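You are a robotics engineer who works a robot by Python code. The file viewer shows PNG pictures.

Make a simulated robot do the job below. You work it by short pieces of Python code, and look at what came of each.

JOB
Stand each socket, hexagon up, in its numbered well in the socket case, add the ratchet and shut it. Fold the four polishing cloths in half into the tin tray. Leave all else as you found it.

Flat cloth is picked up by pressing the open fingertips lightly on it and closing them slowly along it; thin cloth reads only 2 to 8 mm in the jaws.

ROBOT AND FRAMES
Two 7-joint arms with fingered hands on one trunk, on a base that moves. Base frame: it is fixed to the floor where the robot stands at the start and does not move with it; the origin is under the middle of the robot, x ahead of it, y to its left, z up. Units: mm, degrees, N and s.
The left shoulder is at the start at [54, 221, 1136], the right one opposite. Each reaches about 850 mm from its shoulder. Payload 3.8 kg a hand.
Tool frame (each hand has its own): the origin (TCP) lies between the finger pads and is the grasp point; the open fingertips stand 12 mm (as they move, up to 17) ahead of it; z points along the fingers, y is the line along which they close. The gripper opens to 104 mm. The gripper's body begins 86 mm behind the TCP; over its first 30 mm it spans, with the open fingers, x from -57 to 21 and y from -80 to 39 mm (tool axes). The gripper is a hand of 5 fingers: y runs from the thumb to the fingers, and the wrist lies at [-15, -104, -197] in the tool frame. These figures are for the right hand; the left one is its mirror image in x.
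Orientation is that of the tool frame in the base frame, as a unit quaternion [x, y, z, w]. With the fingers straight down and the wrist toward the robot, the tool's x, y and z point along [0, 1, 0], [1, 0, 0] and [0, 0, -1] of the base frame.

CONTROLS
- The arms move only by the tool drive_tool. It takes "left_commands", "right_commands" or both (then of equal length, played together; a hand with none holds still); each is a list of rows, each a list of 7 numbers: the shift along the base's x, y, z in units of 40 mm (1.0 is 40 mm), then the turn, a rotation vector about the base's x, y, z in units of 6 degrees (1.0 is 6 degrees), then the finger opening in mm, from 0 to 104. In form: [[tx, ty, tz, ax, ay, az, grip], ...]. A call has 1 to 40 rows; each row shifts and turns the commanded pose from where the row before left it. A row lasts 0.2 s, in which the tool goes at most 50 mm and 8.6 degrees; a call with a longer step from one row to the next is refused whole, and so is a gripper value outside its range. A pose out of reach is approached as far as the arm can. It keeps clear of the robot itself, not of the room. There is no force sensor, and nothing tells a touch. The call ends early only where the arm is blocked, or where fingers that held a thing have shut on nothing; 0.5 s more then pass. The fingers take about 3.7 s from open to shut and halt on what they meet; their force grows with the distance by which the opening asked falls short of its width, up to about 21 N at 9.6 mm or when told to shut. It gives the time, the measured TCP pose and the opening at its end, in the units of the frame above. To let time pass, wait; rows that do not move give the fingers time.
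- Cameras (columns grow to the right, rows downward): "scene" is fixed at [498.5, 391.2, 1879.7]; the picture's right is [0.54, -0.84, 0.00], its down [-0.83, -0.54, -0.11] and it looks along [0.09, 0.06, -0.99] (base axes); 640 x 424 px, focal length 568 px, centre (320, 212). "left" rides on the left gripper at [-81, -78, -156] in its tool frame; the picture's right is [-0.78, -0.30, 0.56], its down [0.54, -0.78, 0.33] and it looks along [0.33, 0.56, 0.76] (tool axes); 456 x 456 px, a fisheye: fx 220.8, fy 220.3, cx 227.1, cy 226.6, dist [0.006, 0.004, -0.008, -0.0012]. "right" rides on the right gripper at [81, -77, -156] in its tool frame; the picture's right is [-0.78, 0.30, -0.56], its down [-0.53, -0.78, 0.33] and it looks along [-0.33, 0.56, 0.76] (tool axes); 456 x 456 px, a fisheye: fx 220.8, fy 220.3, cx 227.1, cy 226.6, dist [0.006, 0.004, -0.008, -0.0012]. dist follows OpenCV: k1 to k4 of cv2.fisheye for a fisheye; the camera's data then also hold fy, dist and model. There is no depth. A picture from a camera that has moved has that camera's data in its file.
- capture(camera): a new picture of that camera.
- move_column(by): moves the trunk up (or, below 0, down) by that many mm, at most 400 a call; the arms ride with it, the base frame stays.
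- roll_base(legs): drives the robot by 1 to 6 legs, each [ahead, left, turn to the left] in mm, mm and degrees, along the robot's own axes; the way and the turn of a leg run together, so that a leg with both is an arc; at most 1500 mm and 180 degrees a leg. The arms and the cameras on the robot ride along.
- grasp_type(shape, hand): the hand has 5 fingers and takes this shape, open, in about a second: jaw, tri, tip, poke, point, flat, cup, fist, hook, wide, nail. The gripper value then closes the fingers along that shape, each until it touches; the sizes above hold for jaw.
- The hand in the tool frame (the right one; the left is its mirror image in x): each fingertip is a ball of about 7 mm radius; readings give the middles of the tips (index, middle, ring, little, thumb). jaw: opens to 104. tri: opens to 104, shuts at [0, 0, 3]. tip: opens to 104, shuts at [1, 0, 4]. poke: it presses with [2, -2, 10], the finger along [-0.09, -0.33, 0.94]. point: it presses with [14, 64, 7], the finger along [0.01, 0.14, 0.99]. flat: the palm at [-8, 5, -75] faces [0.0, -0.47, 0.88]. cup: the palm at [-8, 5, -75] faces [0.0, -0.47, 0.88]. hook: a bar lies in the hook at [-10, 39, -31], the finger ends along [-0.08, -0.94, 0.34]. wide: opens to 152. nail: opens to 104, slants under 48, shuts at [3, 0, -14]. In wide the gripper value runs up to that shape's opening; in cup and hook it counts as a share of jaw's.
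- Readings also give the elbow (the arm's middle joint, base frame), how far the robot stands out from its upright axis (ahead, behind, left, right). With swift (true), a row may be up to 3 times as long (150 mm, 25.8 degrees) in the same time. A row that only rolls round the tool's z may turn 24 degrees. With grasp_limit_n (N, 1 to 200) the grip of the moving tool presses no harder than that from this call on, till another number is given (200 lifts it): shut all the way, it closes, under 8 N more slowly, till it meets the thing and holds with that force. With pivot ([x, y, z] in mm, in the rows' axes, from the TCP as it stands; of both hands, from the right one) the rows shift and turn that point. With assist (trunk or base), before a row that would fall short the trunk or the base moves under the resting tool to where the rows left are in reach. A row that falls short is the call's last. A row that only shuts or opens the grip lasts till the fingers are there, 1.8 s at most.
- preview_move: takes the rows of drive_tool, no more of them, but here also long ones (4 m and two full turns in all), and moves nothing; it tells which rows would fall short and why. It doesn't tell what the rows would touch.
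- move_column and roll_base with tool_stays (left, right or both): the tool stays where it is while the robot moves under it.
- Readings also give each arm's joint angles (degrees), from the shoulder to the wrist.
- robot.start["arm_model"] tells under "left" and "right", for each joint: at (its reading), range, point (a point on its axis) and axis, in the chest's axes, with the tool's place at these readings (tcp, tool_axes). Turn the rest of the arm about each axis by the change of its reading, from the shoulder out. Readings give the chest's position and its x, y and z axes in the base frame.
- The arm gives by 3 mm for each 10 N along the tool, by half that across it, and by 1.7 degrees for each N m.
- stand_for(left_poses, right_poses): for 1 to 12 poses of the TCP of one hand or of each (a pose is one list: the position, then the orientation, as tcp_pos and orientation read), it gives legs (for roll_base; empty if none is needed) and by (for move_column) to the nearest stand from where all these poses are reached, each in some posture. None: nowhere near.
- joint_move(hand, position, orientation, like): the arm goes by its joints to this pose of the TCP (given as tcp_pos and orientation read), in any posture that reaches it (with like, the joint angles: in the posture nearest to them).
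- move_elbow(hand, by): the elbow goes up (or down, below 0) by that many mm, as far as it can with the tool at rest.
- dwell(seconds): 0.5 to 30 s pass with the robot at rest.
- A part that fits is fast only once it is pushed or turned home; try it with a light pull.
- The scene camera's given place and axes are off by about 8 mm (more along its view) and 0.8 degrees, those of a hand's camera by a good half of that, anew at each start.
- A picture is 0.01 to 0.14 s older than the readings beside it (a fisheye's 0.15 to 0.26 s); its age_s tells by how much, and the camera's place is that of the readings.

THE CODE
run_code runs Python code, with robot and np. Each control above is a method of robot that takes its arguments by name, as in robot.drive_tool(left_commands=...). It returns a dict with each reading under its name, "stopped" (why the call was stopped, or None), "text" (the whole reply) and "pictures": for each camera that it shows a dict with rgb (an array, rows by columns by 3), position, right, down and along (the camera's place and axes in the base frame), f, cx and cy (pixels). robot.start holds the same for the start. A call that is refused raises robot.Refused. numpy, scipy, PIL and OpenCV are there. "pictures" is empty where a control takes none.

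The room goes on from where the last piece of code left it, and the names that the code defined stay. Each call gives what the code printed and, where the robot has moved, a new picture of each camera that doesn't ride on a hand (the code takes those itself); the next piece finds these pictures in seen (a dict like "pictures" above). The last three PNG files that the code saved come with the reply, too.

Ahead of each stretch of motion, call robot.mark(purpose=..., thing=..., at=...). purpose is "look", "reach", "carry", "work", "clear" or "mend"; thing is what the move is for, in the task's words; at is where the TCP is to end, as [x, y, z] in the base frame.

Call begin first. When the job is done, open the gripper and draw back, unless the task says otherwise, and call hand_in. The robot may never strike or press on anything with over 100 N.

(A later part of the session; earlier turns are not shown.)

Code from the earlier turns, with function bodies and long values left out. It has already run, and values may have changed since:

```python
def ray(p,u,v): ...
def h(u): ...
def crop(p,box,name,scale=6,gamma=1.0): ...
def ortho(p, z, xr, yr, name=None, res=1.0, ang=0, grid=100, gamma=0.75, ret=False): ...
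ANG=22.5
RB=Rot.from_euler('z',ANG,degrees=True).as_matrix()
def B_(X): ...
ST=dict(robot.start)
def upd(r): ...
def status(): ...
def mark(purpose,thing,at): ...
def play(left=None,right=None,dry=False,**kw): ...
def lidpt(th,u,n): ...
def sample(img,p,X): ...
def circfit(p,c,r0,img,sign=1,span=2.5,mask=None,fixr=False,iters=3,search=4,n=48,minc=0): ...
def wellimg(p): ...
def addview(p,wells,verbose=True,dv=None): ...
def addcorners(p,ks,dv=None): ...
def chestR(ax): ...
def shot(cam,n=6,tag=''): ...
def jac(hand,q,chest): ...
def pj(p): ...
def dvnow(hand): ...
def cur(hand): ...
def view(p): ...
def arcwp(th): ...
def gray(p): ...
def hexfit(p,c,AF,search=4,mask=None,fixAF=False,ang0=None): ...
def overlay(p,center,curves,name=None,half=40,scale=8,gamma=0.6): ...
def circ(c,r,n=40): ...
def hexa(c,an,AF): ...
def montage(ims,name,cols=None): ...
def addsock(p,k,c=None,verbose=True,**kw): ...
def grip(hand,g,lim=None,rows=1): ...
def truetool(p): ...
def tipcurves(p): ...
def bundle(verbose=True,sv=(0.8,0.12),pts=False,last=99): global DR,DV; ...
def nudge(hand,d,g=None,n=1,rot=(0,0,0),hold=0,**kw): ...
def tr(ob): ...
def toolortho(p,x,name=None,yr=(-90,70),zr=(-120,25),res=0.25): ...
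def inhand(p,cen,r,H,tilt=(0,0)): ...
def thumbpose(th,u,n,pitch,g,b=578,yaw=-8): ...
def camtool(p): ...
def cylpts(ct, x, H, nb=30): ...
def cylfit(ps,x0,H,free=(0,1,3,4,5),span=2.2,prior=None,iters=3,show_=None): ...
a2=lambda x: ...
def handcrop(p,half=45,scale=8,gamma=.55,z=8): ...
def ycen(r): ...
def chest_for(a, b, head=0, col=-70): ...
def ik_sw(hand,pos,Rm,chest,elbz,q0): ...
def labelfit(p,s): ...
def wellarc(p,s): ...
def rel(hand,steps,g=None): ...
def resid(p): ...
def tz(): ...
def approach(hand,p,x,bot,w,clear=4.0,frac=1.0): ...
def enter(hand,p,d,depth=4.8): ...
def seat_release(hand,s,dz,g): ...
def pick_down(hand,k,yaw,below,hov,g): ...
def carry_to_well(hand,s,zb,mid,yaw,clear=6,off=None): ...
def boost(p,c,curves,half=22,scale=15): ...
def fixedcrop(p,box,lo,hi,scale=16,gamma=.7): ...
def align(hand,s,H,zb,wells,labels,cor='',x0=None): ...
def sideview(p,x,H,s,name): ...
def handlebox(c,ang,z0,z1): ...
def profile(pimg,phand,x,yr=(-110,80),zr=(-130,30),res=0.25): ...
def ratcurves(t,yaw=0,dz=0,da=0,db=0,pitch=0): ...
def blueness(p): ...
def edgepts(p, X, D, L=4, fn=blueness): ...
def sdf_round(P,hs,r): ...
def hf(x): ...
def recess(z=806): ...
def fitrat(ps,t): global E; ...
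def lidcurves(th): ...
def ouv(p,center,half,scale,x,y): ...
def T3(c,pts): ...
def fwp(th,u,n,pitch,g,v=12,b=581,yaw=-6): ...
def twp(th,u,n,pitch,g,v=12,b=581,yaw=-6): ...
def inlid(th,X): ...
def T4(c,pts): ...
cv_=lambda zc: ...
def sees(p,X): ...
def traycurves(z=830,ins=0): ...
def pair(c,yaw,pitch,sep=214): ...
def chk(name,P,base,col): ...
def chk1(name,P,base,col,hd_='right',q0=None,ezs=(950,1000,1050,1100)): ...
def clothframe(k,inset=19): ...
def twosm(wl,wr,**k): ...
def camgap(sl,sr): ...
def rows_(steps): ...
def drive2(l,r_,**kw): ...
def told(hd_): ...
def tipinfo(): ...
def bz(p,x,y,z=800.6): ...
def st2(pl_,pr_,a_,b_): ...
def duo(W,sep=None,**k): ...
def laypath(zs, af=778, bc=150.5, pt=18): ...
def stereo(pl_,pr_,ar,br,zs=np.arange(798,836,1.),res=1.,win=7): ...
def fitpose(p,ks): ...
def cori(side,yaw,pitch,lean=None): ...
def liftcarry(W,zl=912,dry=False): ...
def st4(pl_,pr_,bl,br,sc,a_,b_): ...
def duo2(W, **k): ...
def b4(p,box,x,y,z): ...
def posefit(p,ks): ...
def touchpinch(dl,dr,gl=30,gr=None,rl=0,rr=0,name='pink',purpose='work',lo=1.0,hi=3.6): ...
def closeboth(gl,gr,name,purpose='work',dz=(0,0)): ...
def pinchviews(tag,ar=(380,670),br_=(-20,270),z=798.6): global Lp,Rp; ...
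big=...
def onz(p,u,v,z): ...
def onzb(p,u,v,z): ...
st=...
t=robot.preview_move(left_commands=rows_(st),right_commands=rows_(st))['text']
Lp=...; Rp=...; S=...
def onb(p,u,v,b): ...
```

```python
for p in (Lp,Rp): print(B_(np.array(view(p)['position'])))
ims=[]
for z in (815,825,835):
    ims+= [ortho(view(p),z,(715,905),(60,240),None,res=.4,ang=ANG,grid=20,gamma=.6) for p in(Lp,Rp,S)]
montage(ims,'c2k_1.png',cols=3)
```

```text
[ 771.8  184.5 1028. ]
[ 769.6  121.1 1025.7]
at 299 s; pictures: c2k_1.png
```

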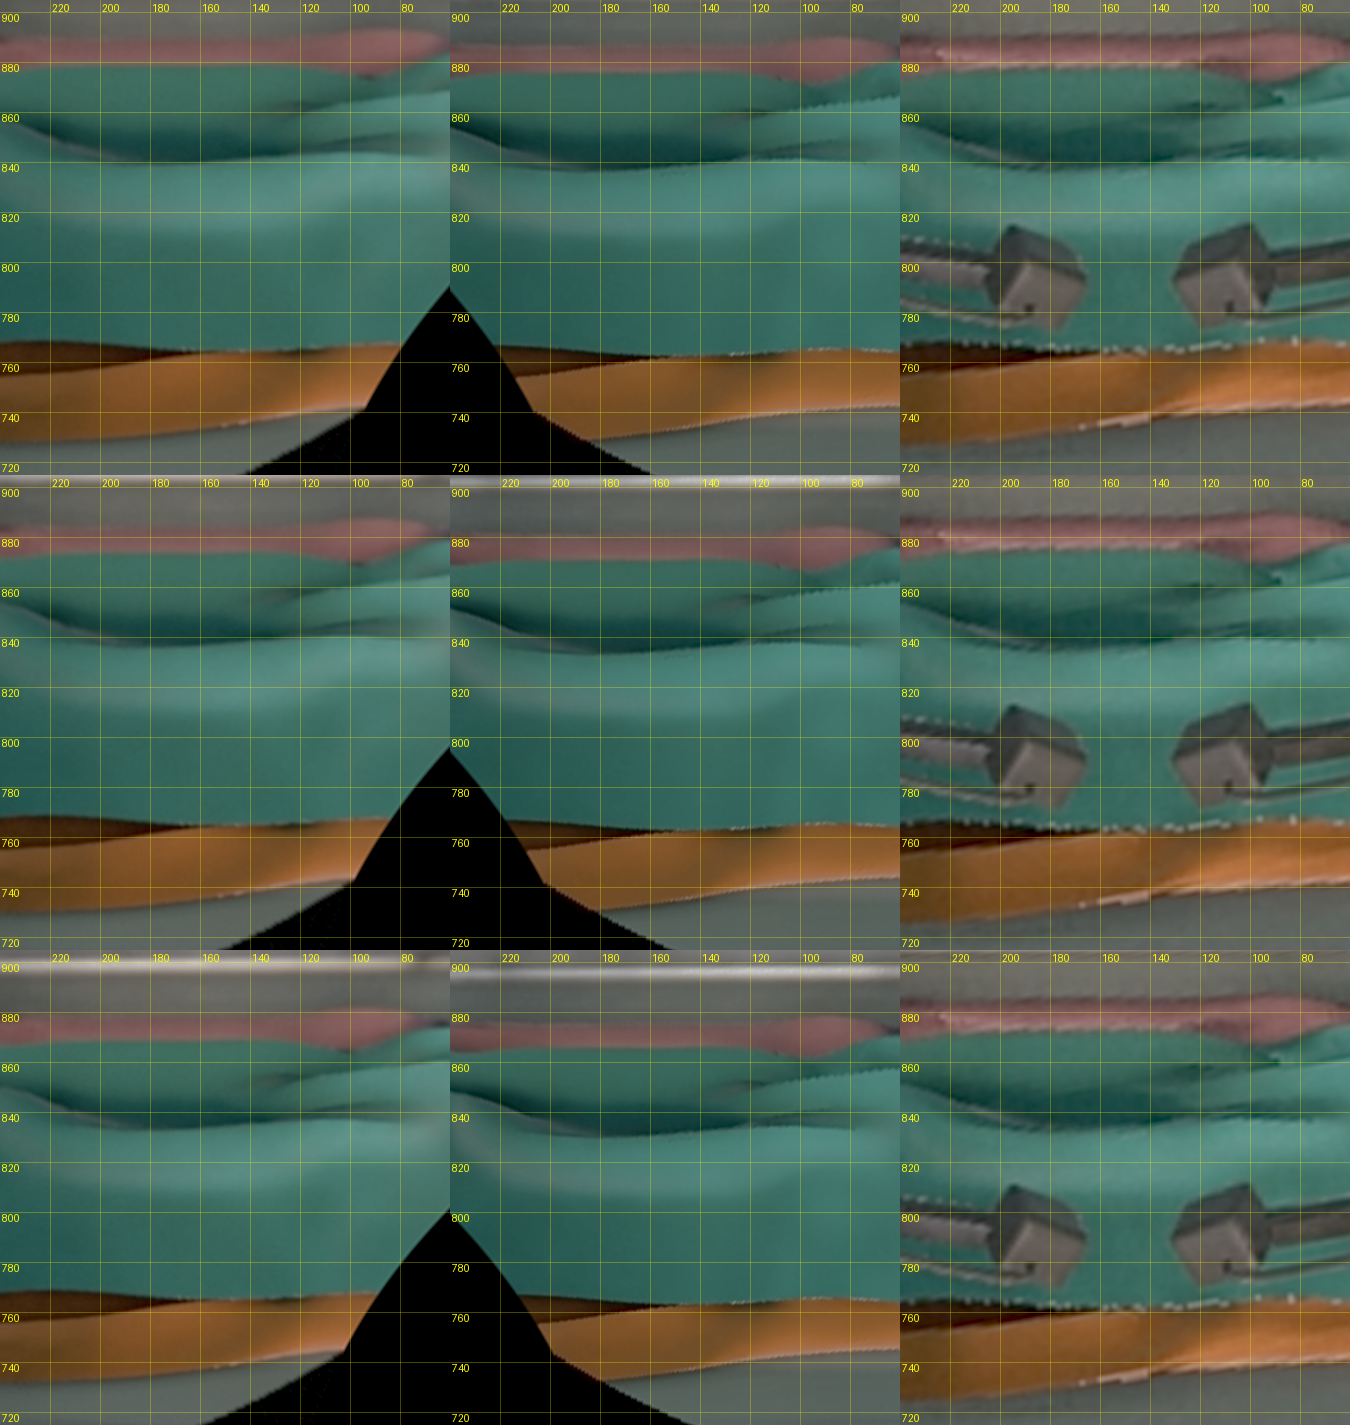

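```python
print(ST['right_fingertips'])
Rr=cori('right',5,3)
def tcp_for(Rm,tip_tool,tip_bench): return np.array(tip_bench,float)-B_(Rm@np.array(tip_tool,float))
G=72
mid=[-9.7,43.5,3.8]
T1=tcp_for(Rr,mid,[763,272,846]);print(T1)
wr=[([825,75,905],cori('right',0,8),G,30),([745,215,895],cori('right',3,4),G,36),(T1,Rr,G,20)]
wl=[([825,300,925],cori('left',0,8),56,30),([720,480,960],cori('left',-10,5),56,36),([665,550,965],cori('left',-20,3),56,30)]
sl,sr=twosm(wl,wr);print(camgap(sl,sr))
mark('mend','orange polishing cloth',T1)
if play(sl,sr,dry=True):
    play(sl,sr);status();tipinfo()
    Lp=shot('left');Rp=shot('right');S=shot('scene')
    t,Rm=truetool(Rp);print([np.round(t+Rm@Rp['tips'][i],1) for i in range(5)])
    montage([big(Lp),big(Rp)],'c2l_1.png')
    montage([ortho(view(Rp),816,(690,850),(180,330),None,res=.25,ang=ANG,grid=20,gamma=.6),ortho(view(S),816,(690,930),(-10,230),None,res=.375,ang=ANG,grid=20,gamma=.6)],'c2l_2.png')
```

```text
[[9.3, 22.0, 4.3], [-9.7, 22.2, 4.3], [-25.1, -7.3, -56.0], [-36.7, -8.1, -61.3], [0.2, -23.4, 2.7]]
[718.7 277.5 848.3]
[ 67.  74.  84.  95. 107. 124. 139. 141. 139. 138. 146. 159. 175. 195. 212. 221.]
16 rows: ['every row is in reach']
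["left joints allow a turn about the tool's z of: [90.0, -180.0]", "right joints allow a turn about the tool's z of: [70.0, -40.0]"]
t 302.2 base [102.1 216.9] 0.1 chest [ 117.1  218.3 1142. ] bow 8.8
left [664.8 548.  967.8] yaw/pitch/roll [-20.5   3.1  -5.3] grip 55.3 tri q [ 50.9  65.2 -26.8  98.6  78.4 -69.6   1.4] elb [ 265.5  698.6 1054. ]
right [717.8 275.6 843.6] yaw/pitch/roll [5.1 2.7 4.2] grip 71.6 tri q [  81.    13.8  -83.2   77.9 -141.5   66.3 -112.5] elb [ 434.4  -43.6 1050.9]
left told [664.8 548.  967.8] grip 55.3 [[-9.3, 35.1, 4.3], [7.7, 35.4, 3.8], [0.0, -36.1, 3.6]]
right told [717.8 275.6 843.6] grip 71.6 [[9.5, 43.0, 3.9], [-8.9, 42.8, 4.6], [0.5, -43.9, 3.1]]
[array([760.3, 290.5, 846.2]), array([761.7, 272.3, 844.1]), array([710.8, 246.7, 900.7]), array([710.9, 234.7, 905. ]), array([674.6, 274. , 842.1])]
at 302 s; pictures: scene, c2l_1.png, c2l_2.png
```

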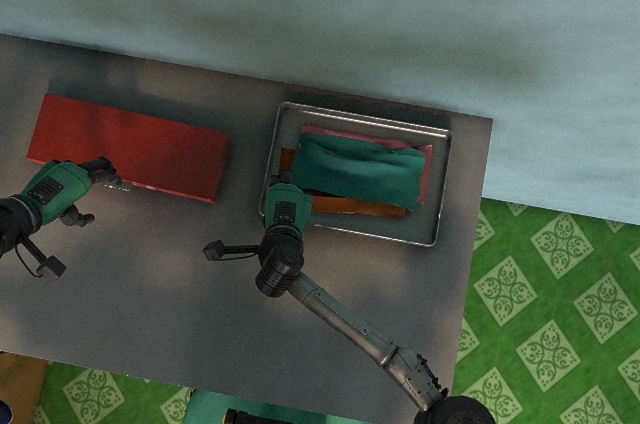

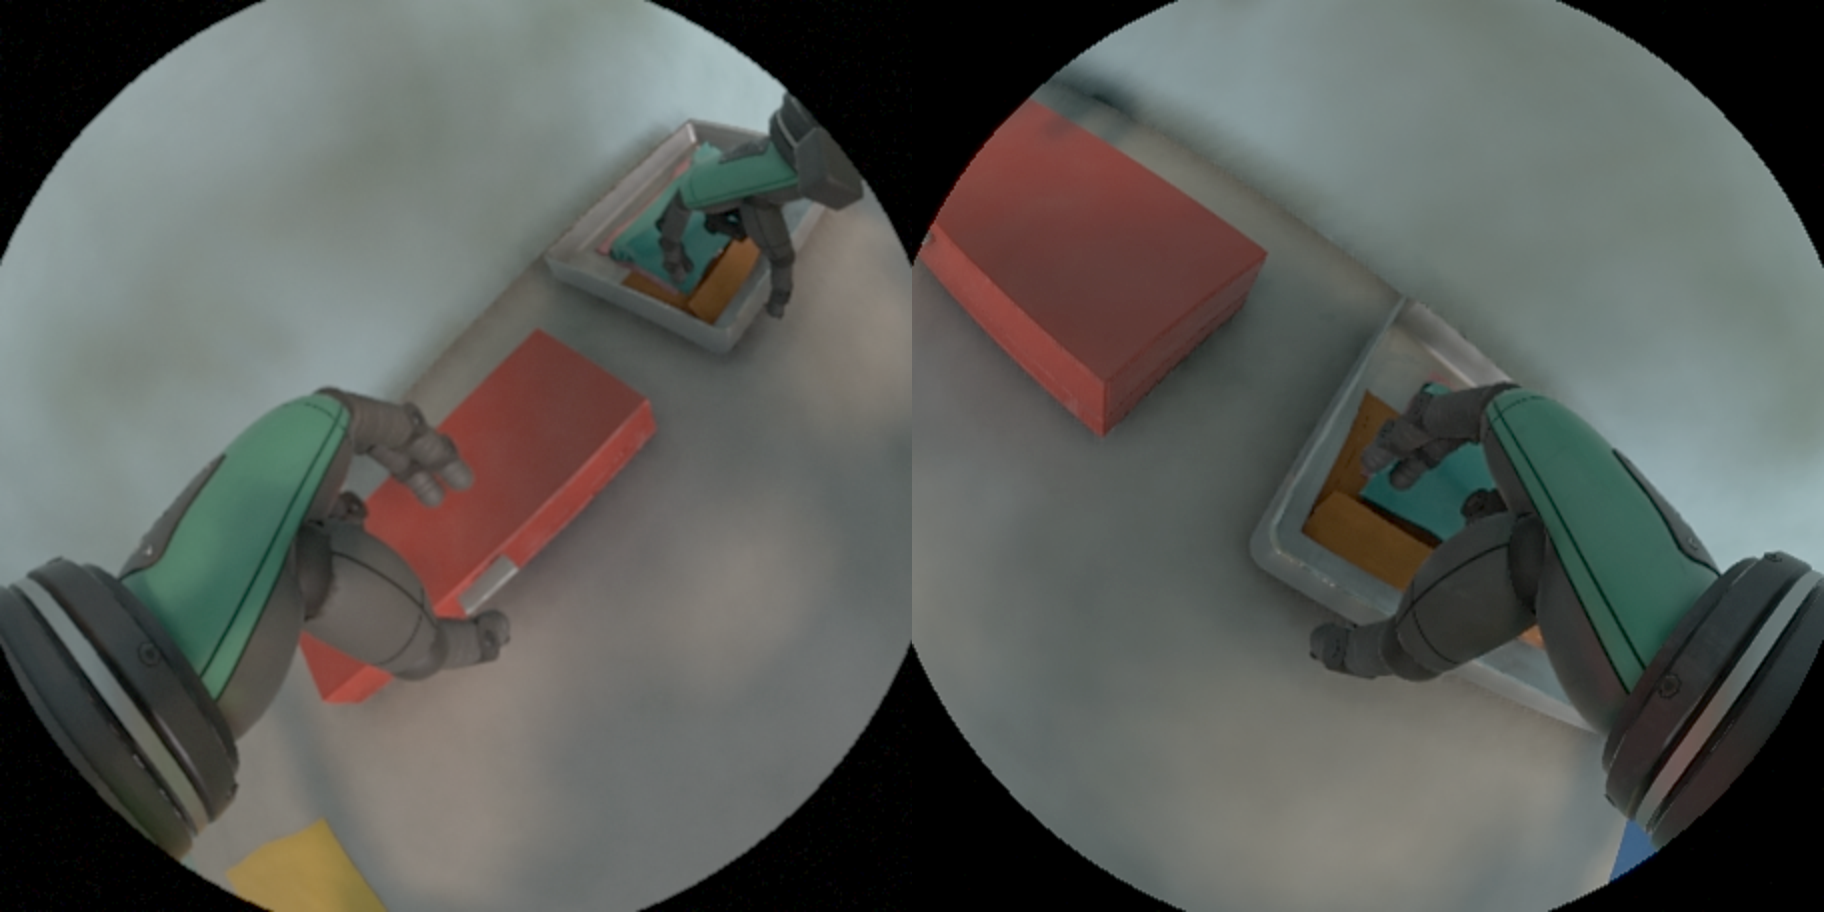

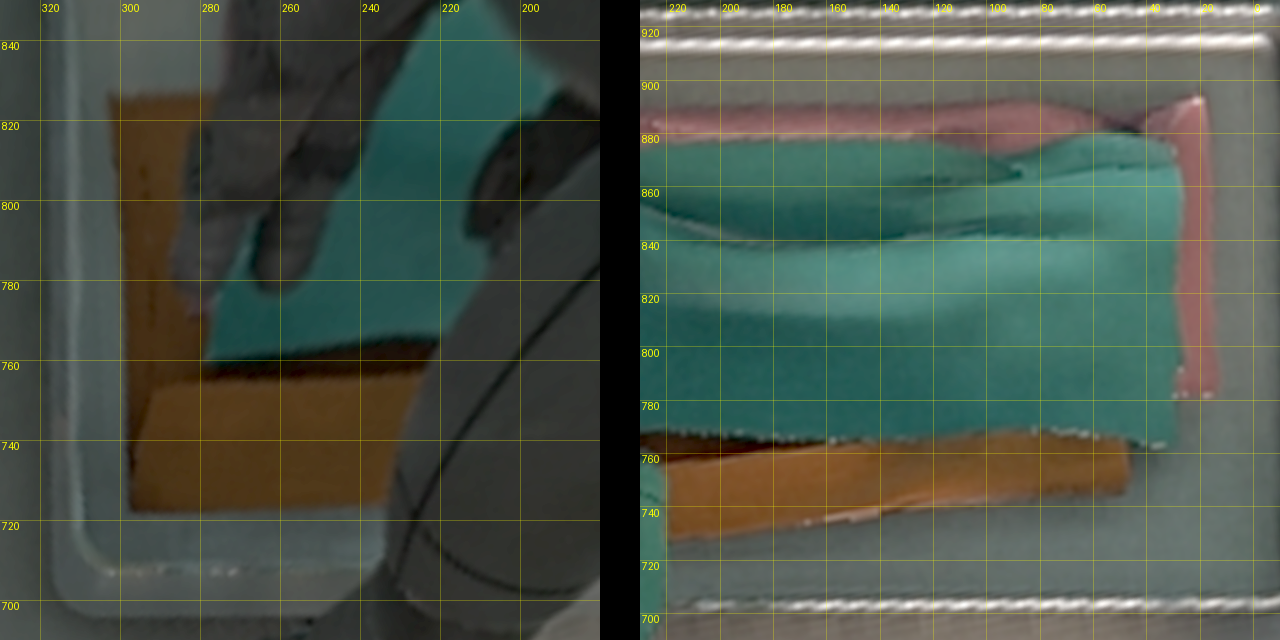

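```python
p0,R0_=cur('right')
st=[((0,-2,-10),72),((-1,-1,-11),72),((-2,0,-5),72),((-6,0,-1),72),((-9,-2,0),72),((-9,-3,1),72),((-6,-3,1),72)]
mark('mend','orange polishing cloth',p0+np.sum([s[0] for s in st],0))
r=upd(robot.drive_tool(right_commands=rows_(st)));print(r.get('stopped'));status()
Lp=shot('left');Rp=shot('right');S=shot('scene')
t,Rm=truetool(Rp);print([np.round(t+Rm@Rp['tips'][i],1) for i in (0,1,4)])
montage([ortho(view(Rp),812,(690,850),(180,330),None,res=.25,ang=ANG,grid=20,gamma=.6),ortho(view(S),812,(690,930),(-10,330),None,res=.375,ang=ANG,grid=20,gamma=.6)],'c2m_2.png')
crop(Lp,(290,60,430,200),'c2m_1.png',7,gamma=.55)
```

```text
None
t 304.0 base [102.1 216.9] 0.1 chest [ 117.1  218.2 1141.8] bow 8.8
left [664.9 547.4 967.7] yaw/pitch/roll [-20.5   3.2  -5.4] grip 55.3 tri q [ 51.1  65.1 -26.9  98.6  78.4 -69.7   1.5] elb [ 266.4  698.2 1054.2]
right [684.4 264.6 819.4] yaw/pitch/roll [5.1 2.9 4.3] grip 71.6 tri q [  77.4   18.6  -84.4   87.  -146.1   67.8 -107.5] elb [ 424.4  -67.6 1033.9]
[array([726.9, 279.4, 821.9]), array([728.4, 261.2, 819.7]), array([641.2, 262.9, 817.5])]
at 304 s; pictures: scene, c2m_2.png, c2m_1.png
```

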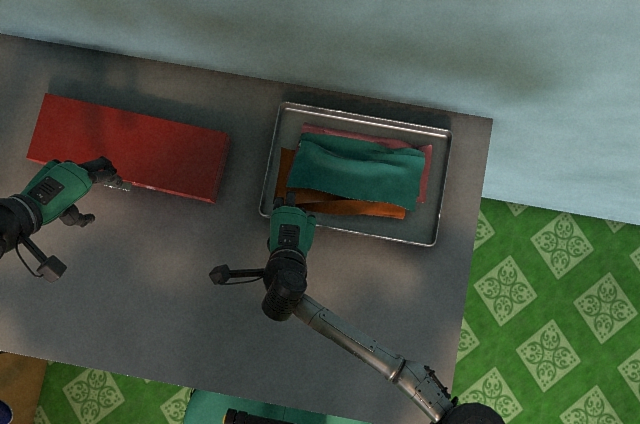

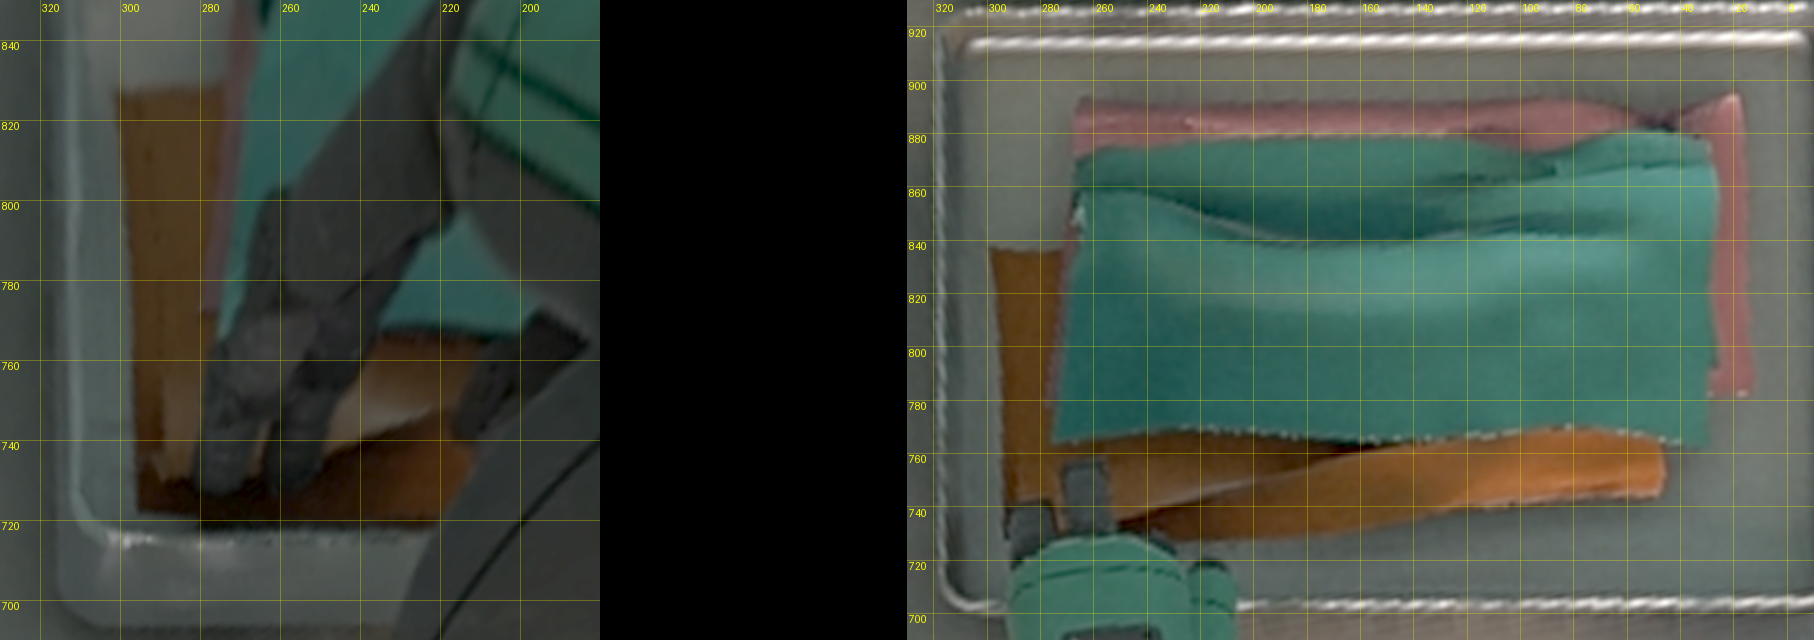

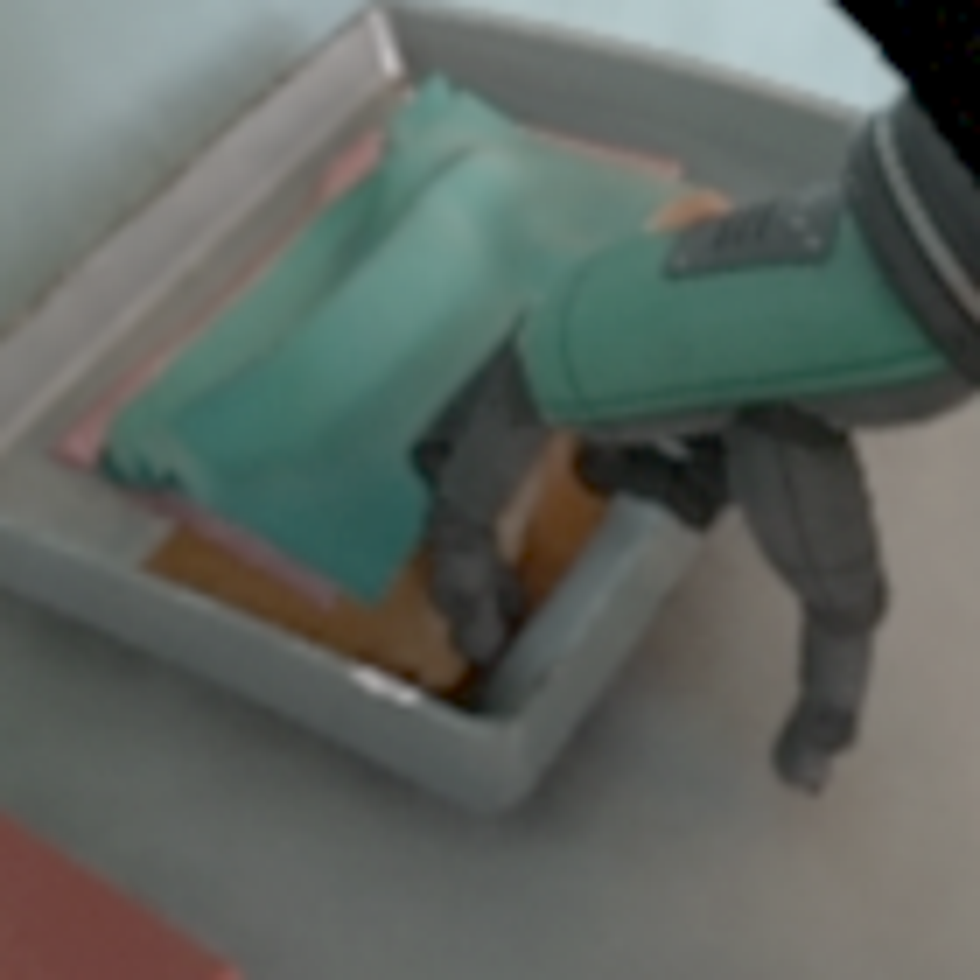

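```python
crop(Rp,(185,180,305,290),'c2n_1.png',11,gamma=.45)
crop(S,(265,180,420,235),'c2n_2.png',10,gamma=.6)
```

```text
at 304 s; pictures: c2n_1.png, c2n_2.png
```

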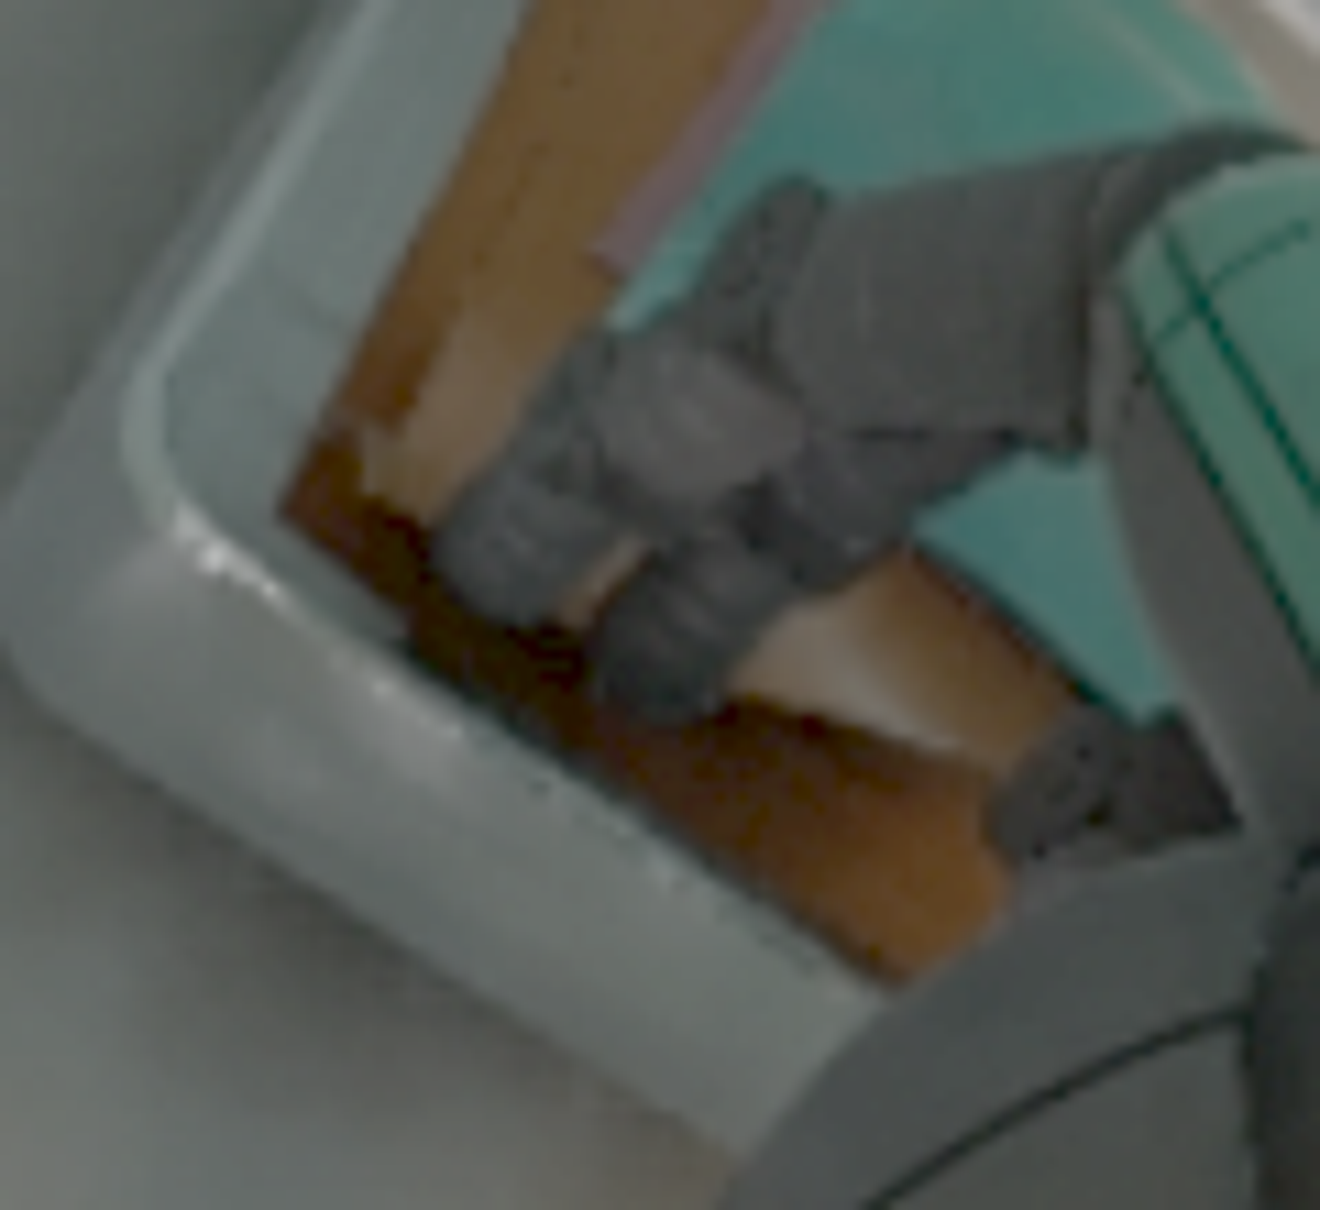

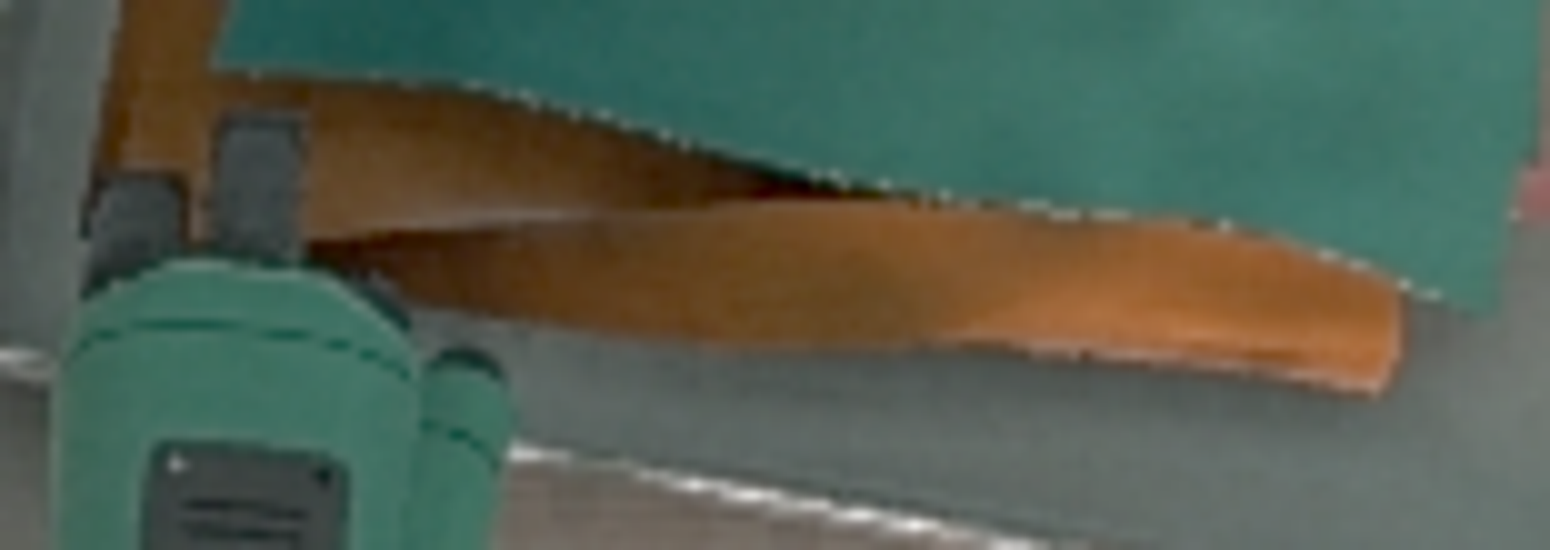

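```python
p0,R0_=cur('right')
st=[((7,-8,1),72),((7,-16,-1),72),((3,-20,-2),72),((1,-22,-1),72),((0,-22,0),72),((0,-16,0),72),((0,-8,0),72)]
mark('mend','orange polishing cloth',p0+np.sum([s[0] for s in st],0))
r=upd(robot.drive_tool(right_commands=rows_(st)));print(r.get('stopped'));status()
Lp=shot('left');Rp=shot('right');S=shot('scene')
t,Rm=truetool(Rp);print([np.round(t+Rm@Rp['tips'][i],1) for i in (0,1,4)])
crop(Rp,(115,120,335,310),'c2o_1.png',6,gamma=.45)
ortho(view(S),812,(690,930),(-10,330),'c2o_2.png',res=.3,ang=ANG,grid=20,gamma=.6)
crop(Lp,(290,60,430,200),'c2o_3.png',7,gamma=.55)
```

```text
None
t 305.8 base [102.1 217. ] 0.1 chest [ 117.1  218.2 1141.8] bow 8.8
left [664.8 547.6 967.6] yaw/pitch/roll [-20.5   3.   -5.4] grip 55.3 tri q [ 51.1  65.1 -26.9  98.6  78.4 -69.7   1.5] elb [ 266.4  698.2 1054.2]
right [702.1 152.1 815.8] yaw/pitch/roll [5.1 2.8 4.2] grip 71.6 tri q [  77.    35.5  -83.4   93.7 -141.3   60.1 -115.1] elb [ 394.3 -148.2 1045.1]
[array([744.8, 167.1, 818.6]), array([746.3, 148.9, 816.4]), array([659.1, 150.6, 814.2])]
at 306 s; pictures: scene, c2o_1.png, c2o_2.png, c2o_3.png
```

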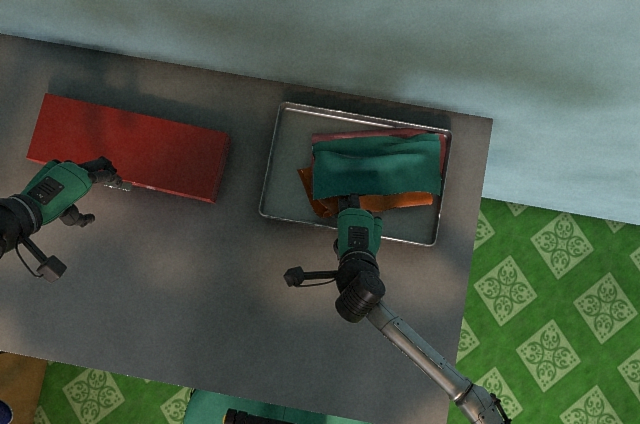

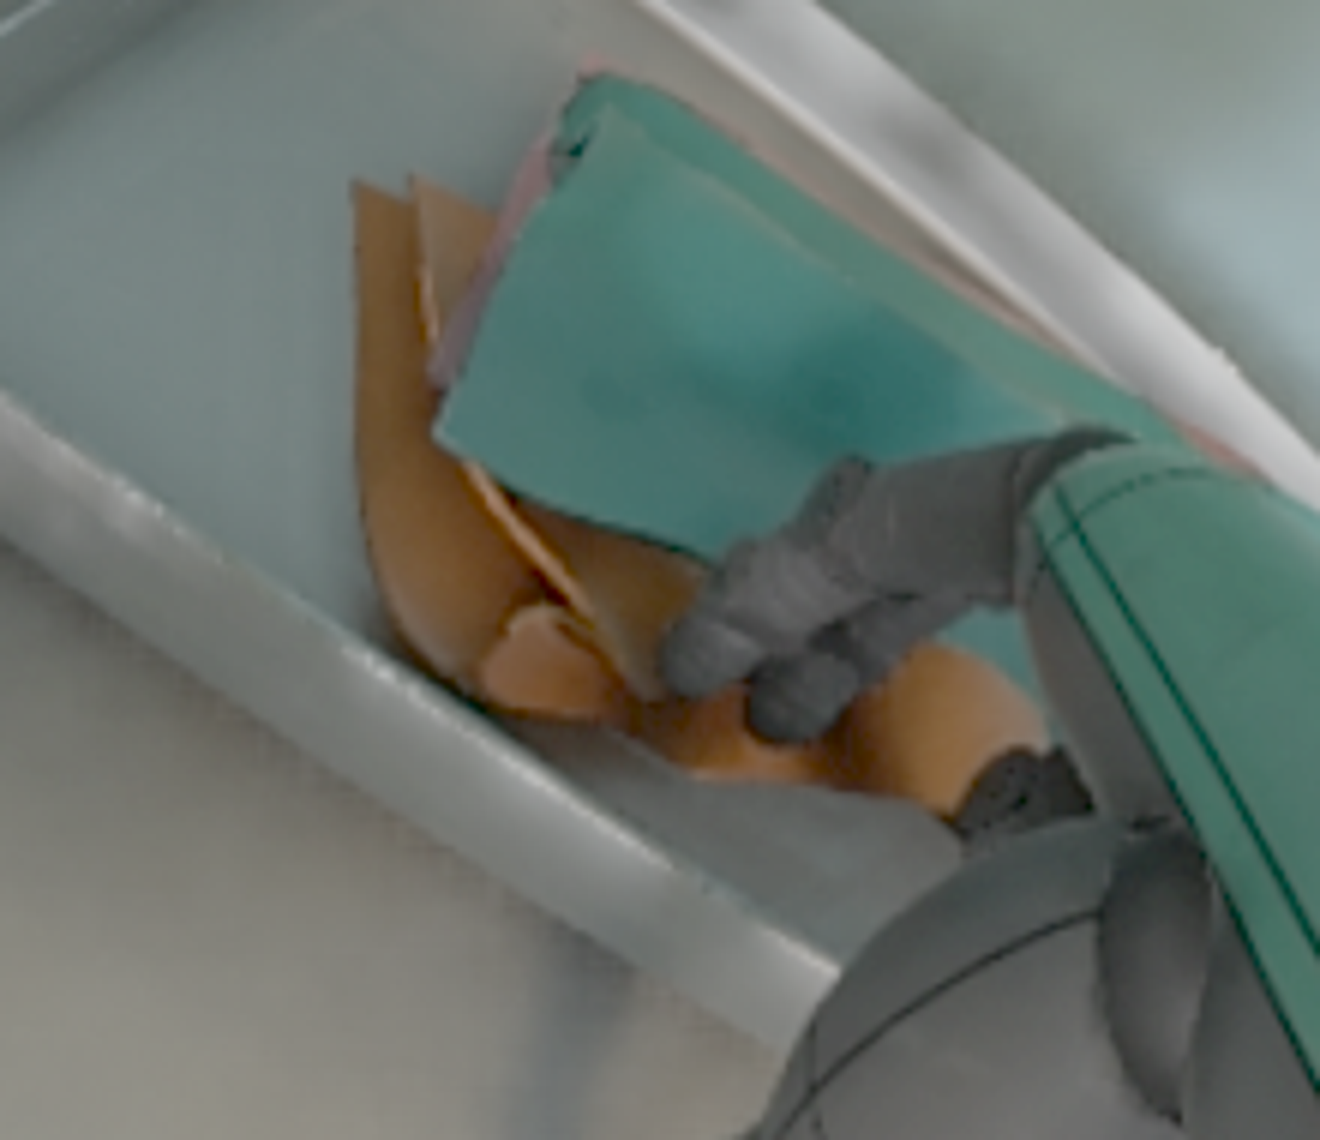

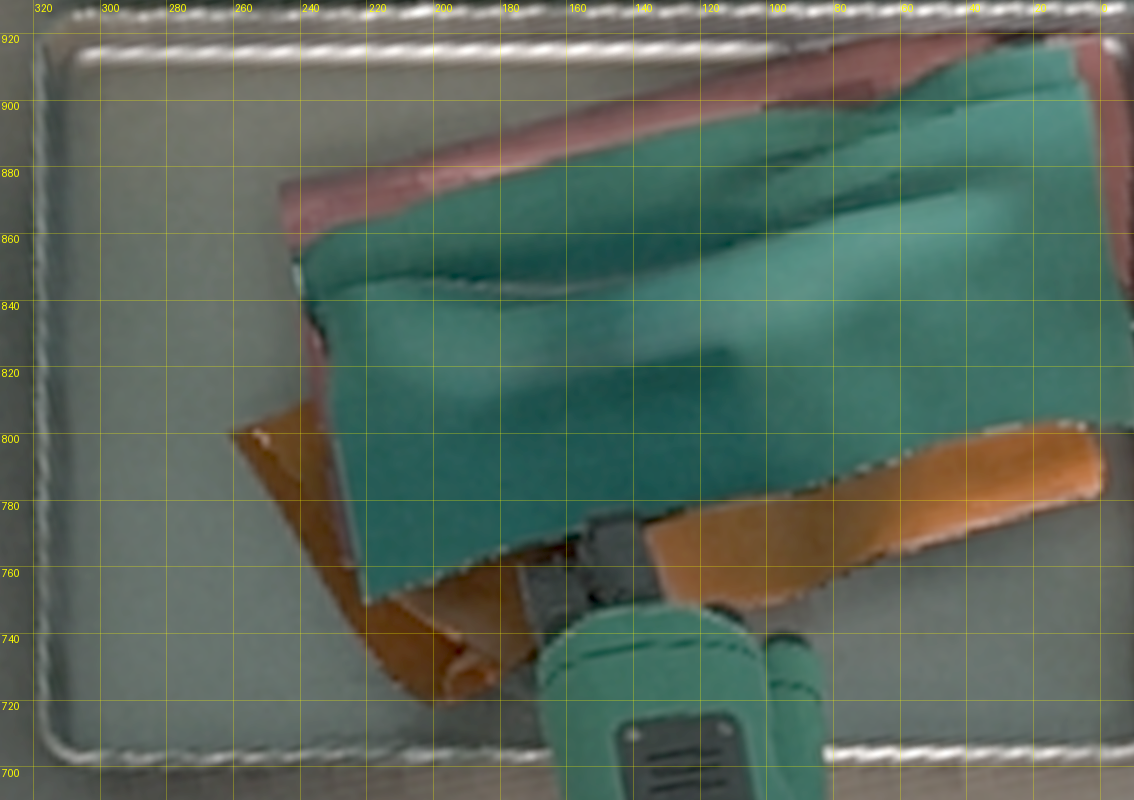

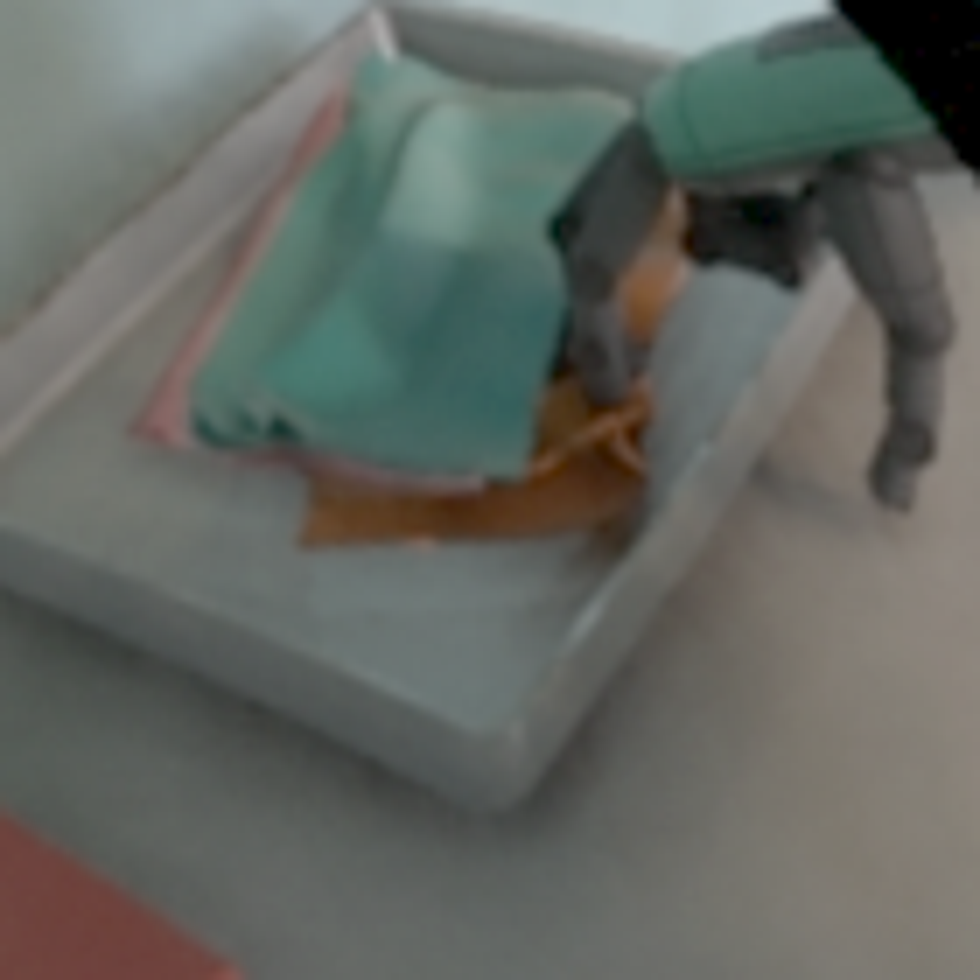

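```python
p0,R0_=cur('right')
st=[((0,6,-0.5),72),((0,12,-0.5),72),((0,14,0),72),((-1,14,0),72),((-1,10,0),72),((0,4,0),72)]
mark('mend','orange polishing cloth',p0+np.sum([s[0] for s in st],0))
r=upd(robot.drive_tool(right_commands=rows_(st)));print(r.get('stopped'));status()
def pileviews(tag):
    global Lp,Rp,S
    Lp=shot('left');Rp=shot('right');S=shot('scene')
    t,Rm=truetool(Rp);print([np.round(t+Rm@Rp['tips'][i],1) for i in (0,1,4)])
    crop(Rp,(115,120,335,310),tag+'1.png',6,gamma=.45)
    ortho(view(S),812,(690,935),(-25,330),tag+'2.png',res=.3,ang=ANG,grid=20,gamma=.6)
    crop(Lp,(290,60,430,200),tag+'3.png',7,gamma=.55)
pileviews('c2p_')
```

```text
None
t 307.3 base [102.1 216.9] 0.1 chest [ 117.2  218.2 1141.8] bow 8.8
left [665.  547.6 967.6] yaw/pitch/roll [-20.5   3.   -5.4] grip 55.3 tri q [ 51.1  65.1 -26.9  98.6  78.4 -69.7   1.5] elb [ 266.4  698.2 1054.2]
right [701.  213.1 814.3] yaw/pitch/roll [5.1 2.7 4.2] grip 71.6 tri q [  77.5   25.8  -84.3   88.6 -143.7   63.5 -111.4] elb [ 415.3 -102.7 1039. ]
[array([743.6, 228. , 816.9]), array([745.1, 209.7, 814.7]), array([657.9, 211.5, 812.7])]
at 307 s; pictures: scene, c2p_1.png, c2p_2.png, c2p_3.png
```

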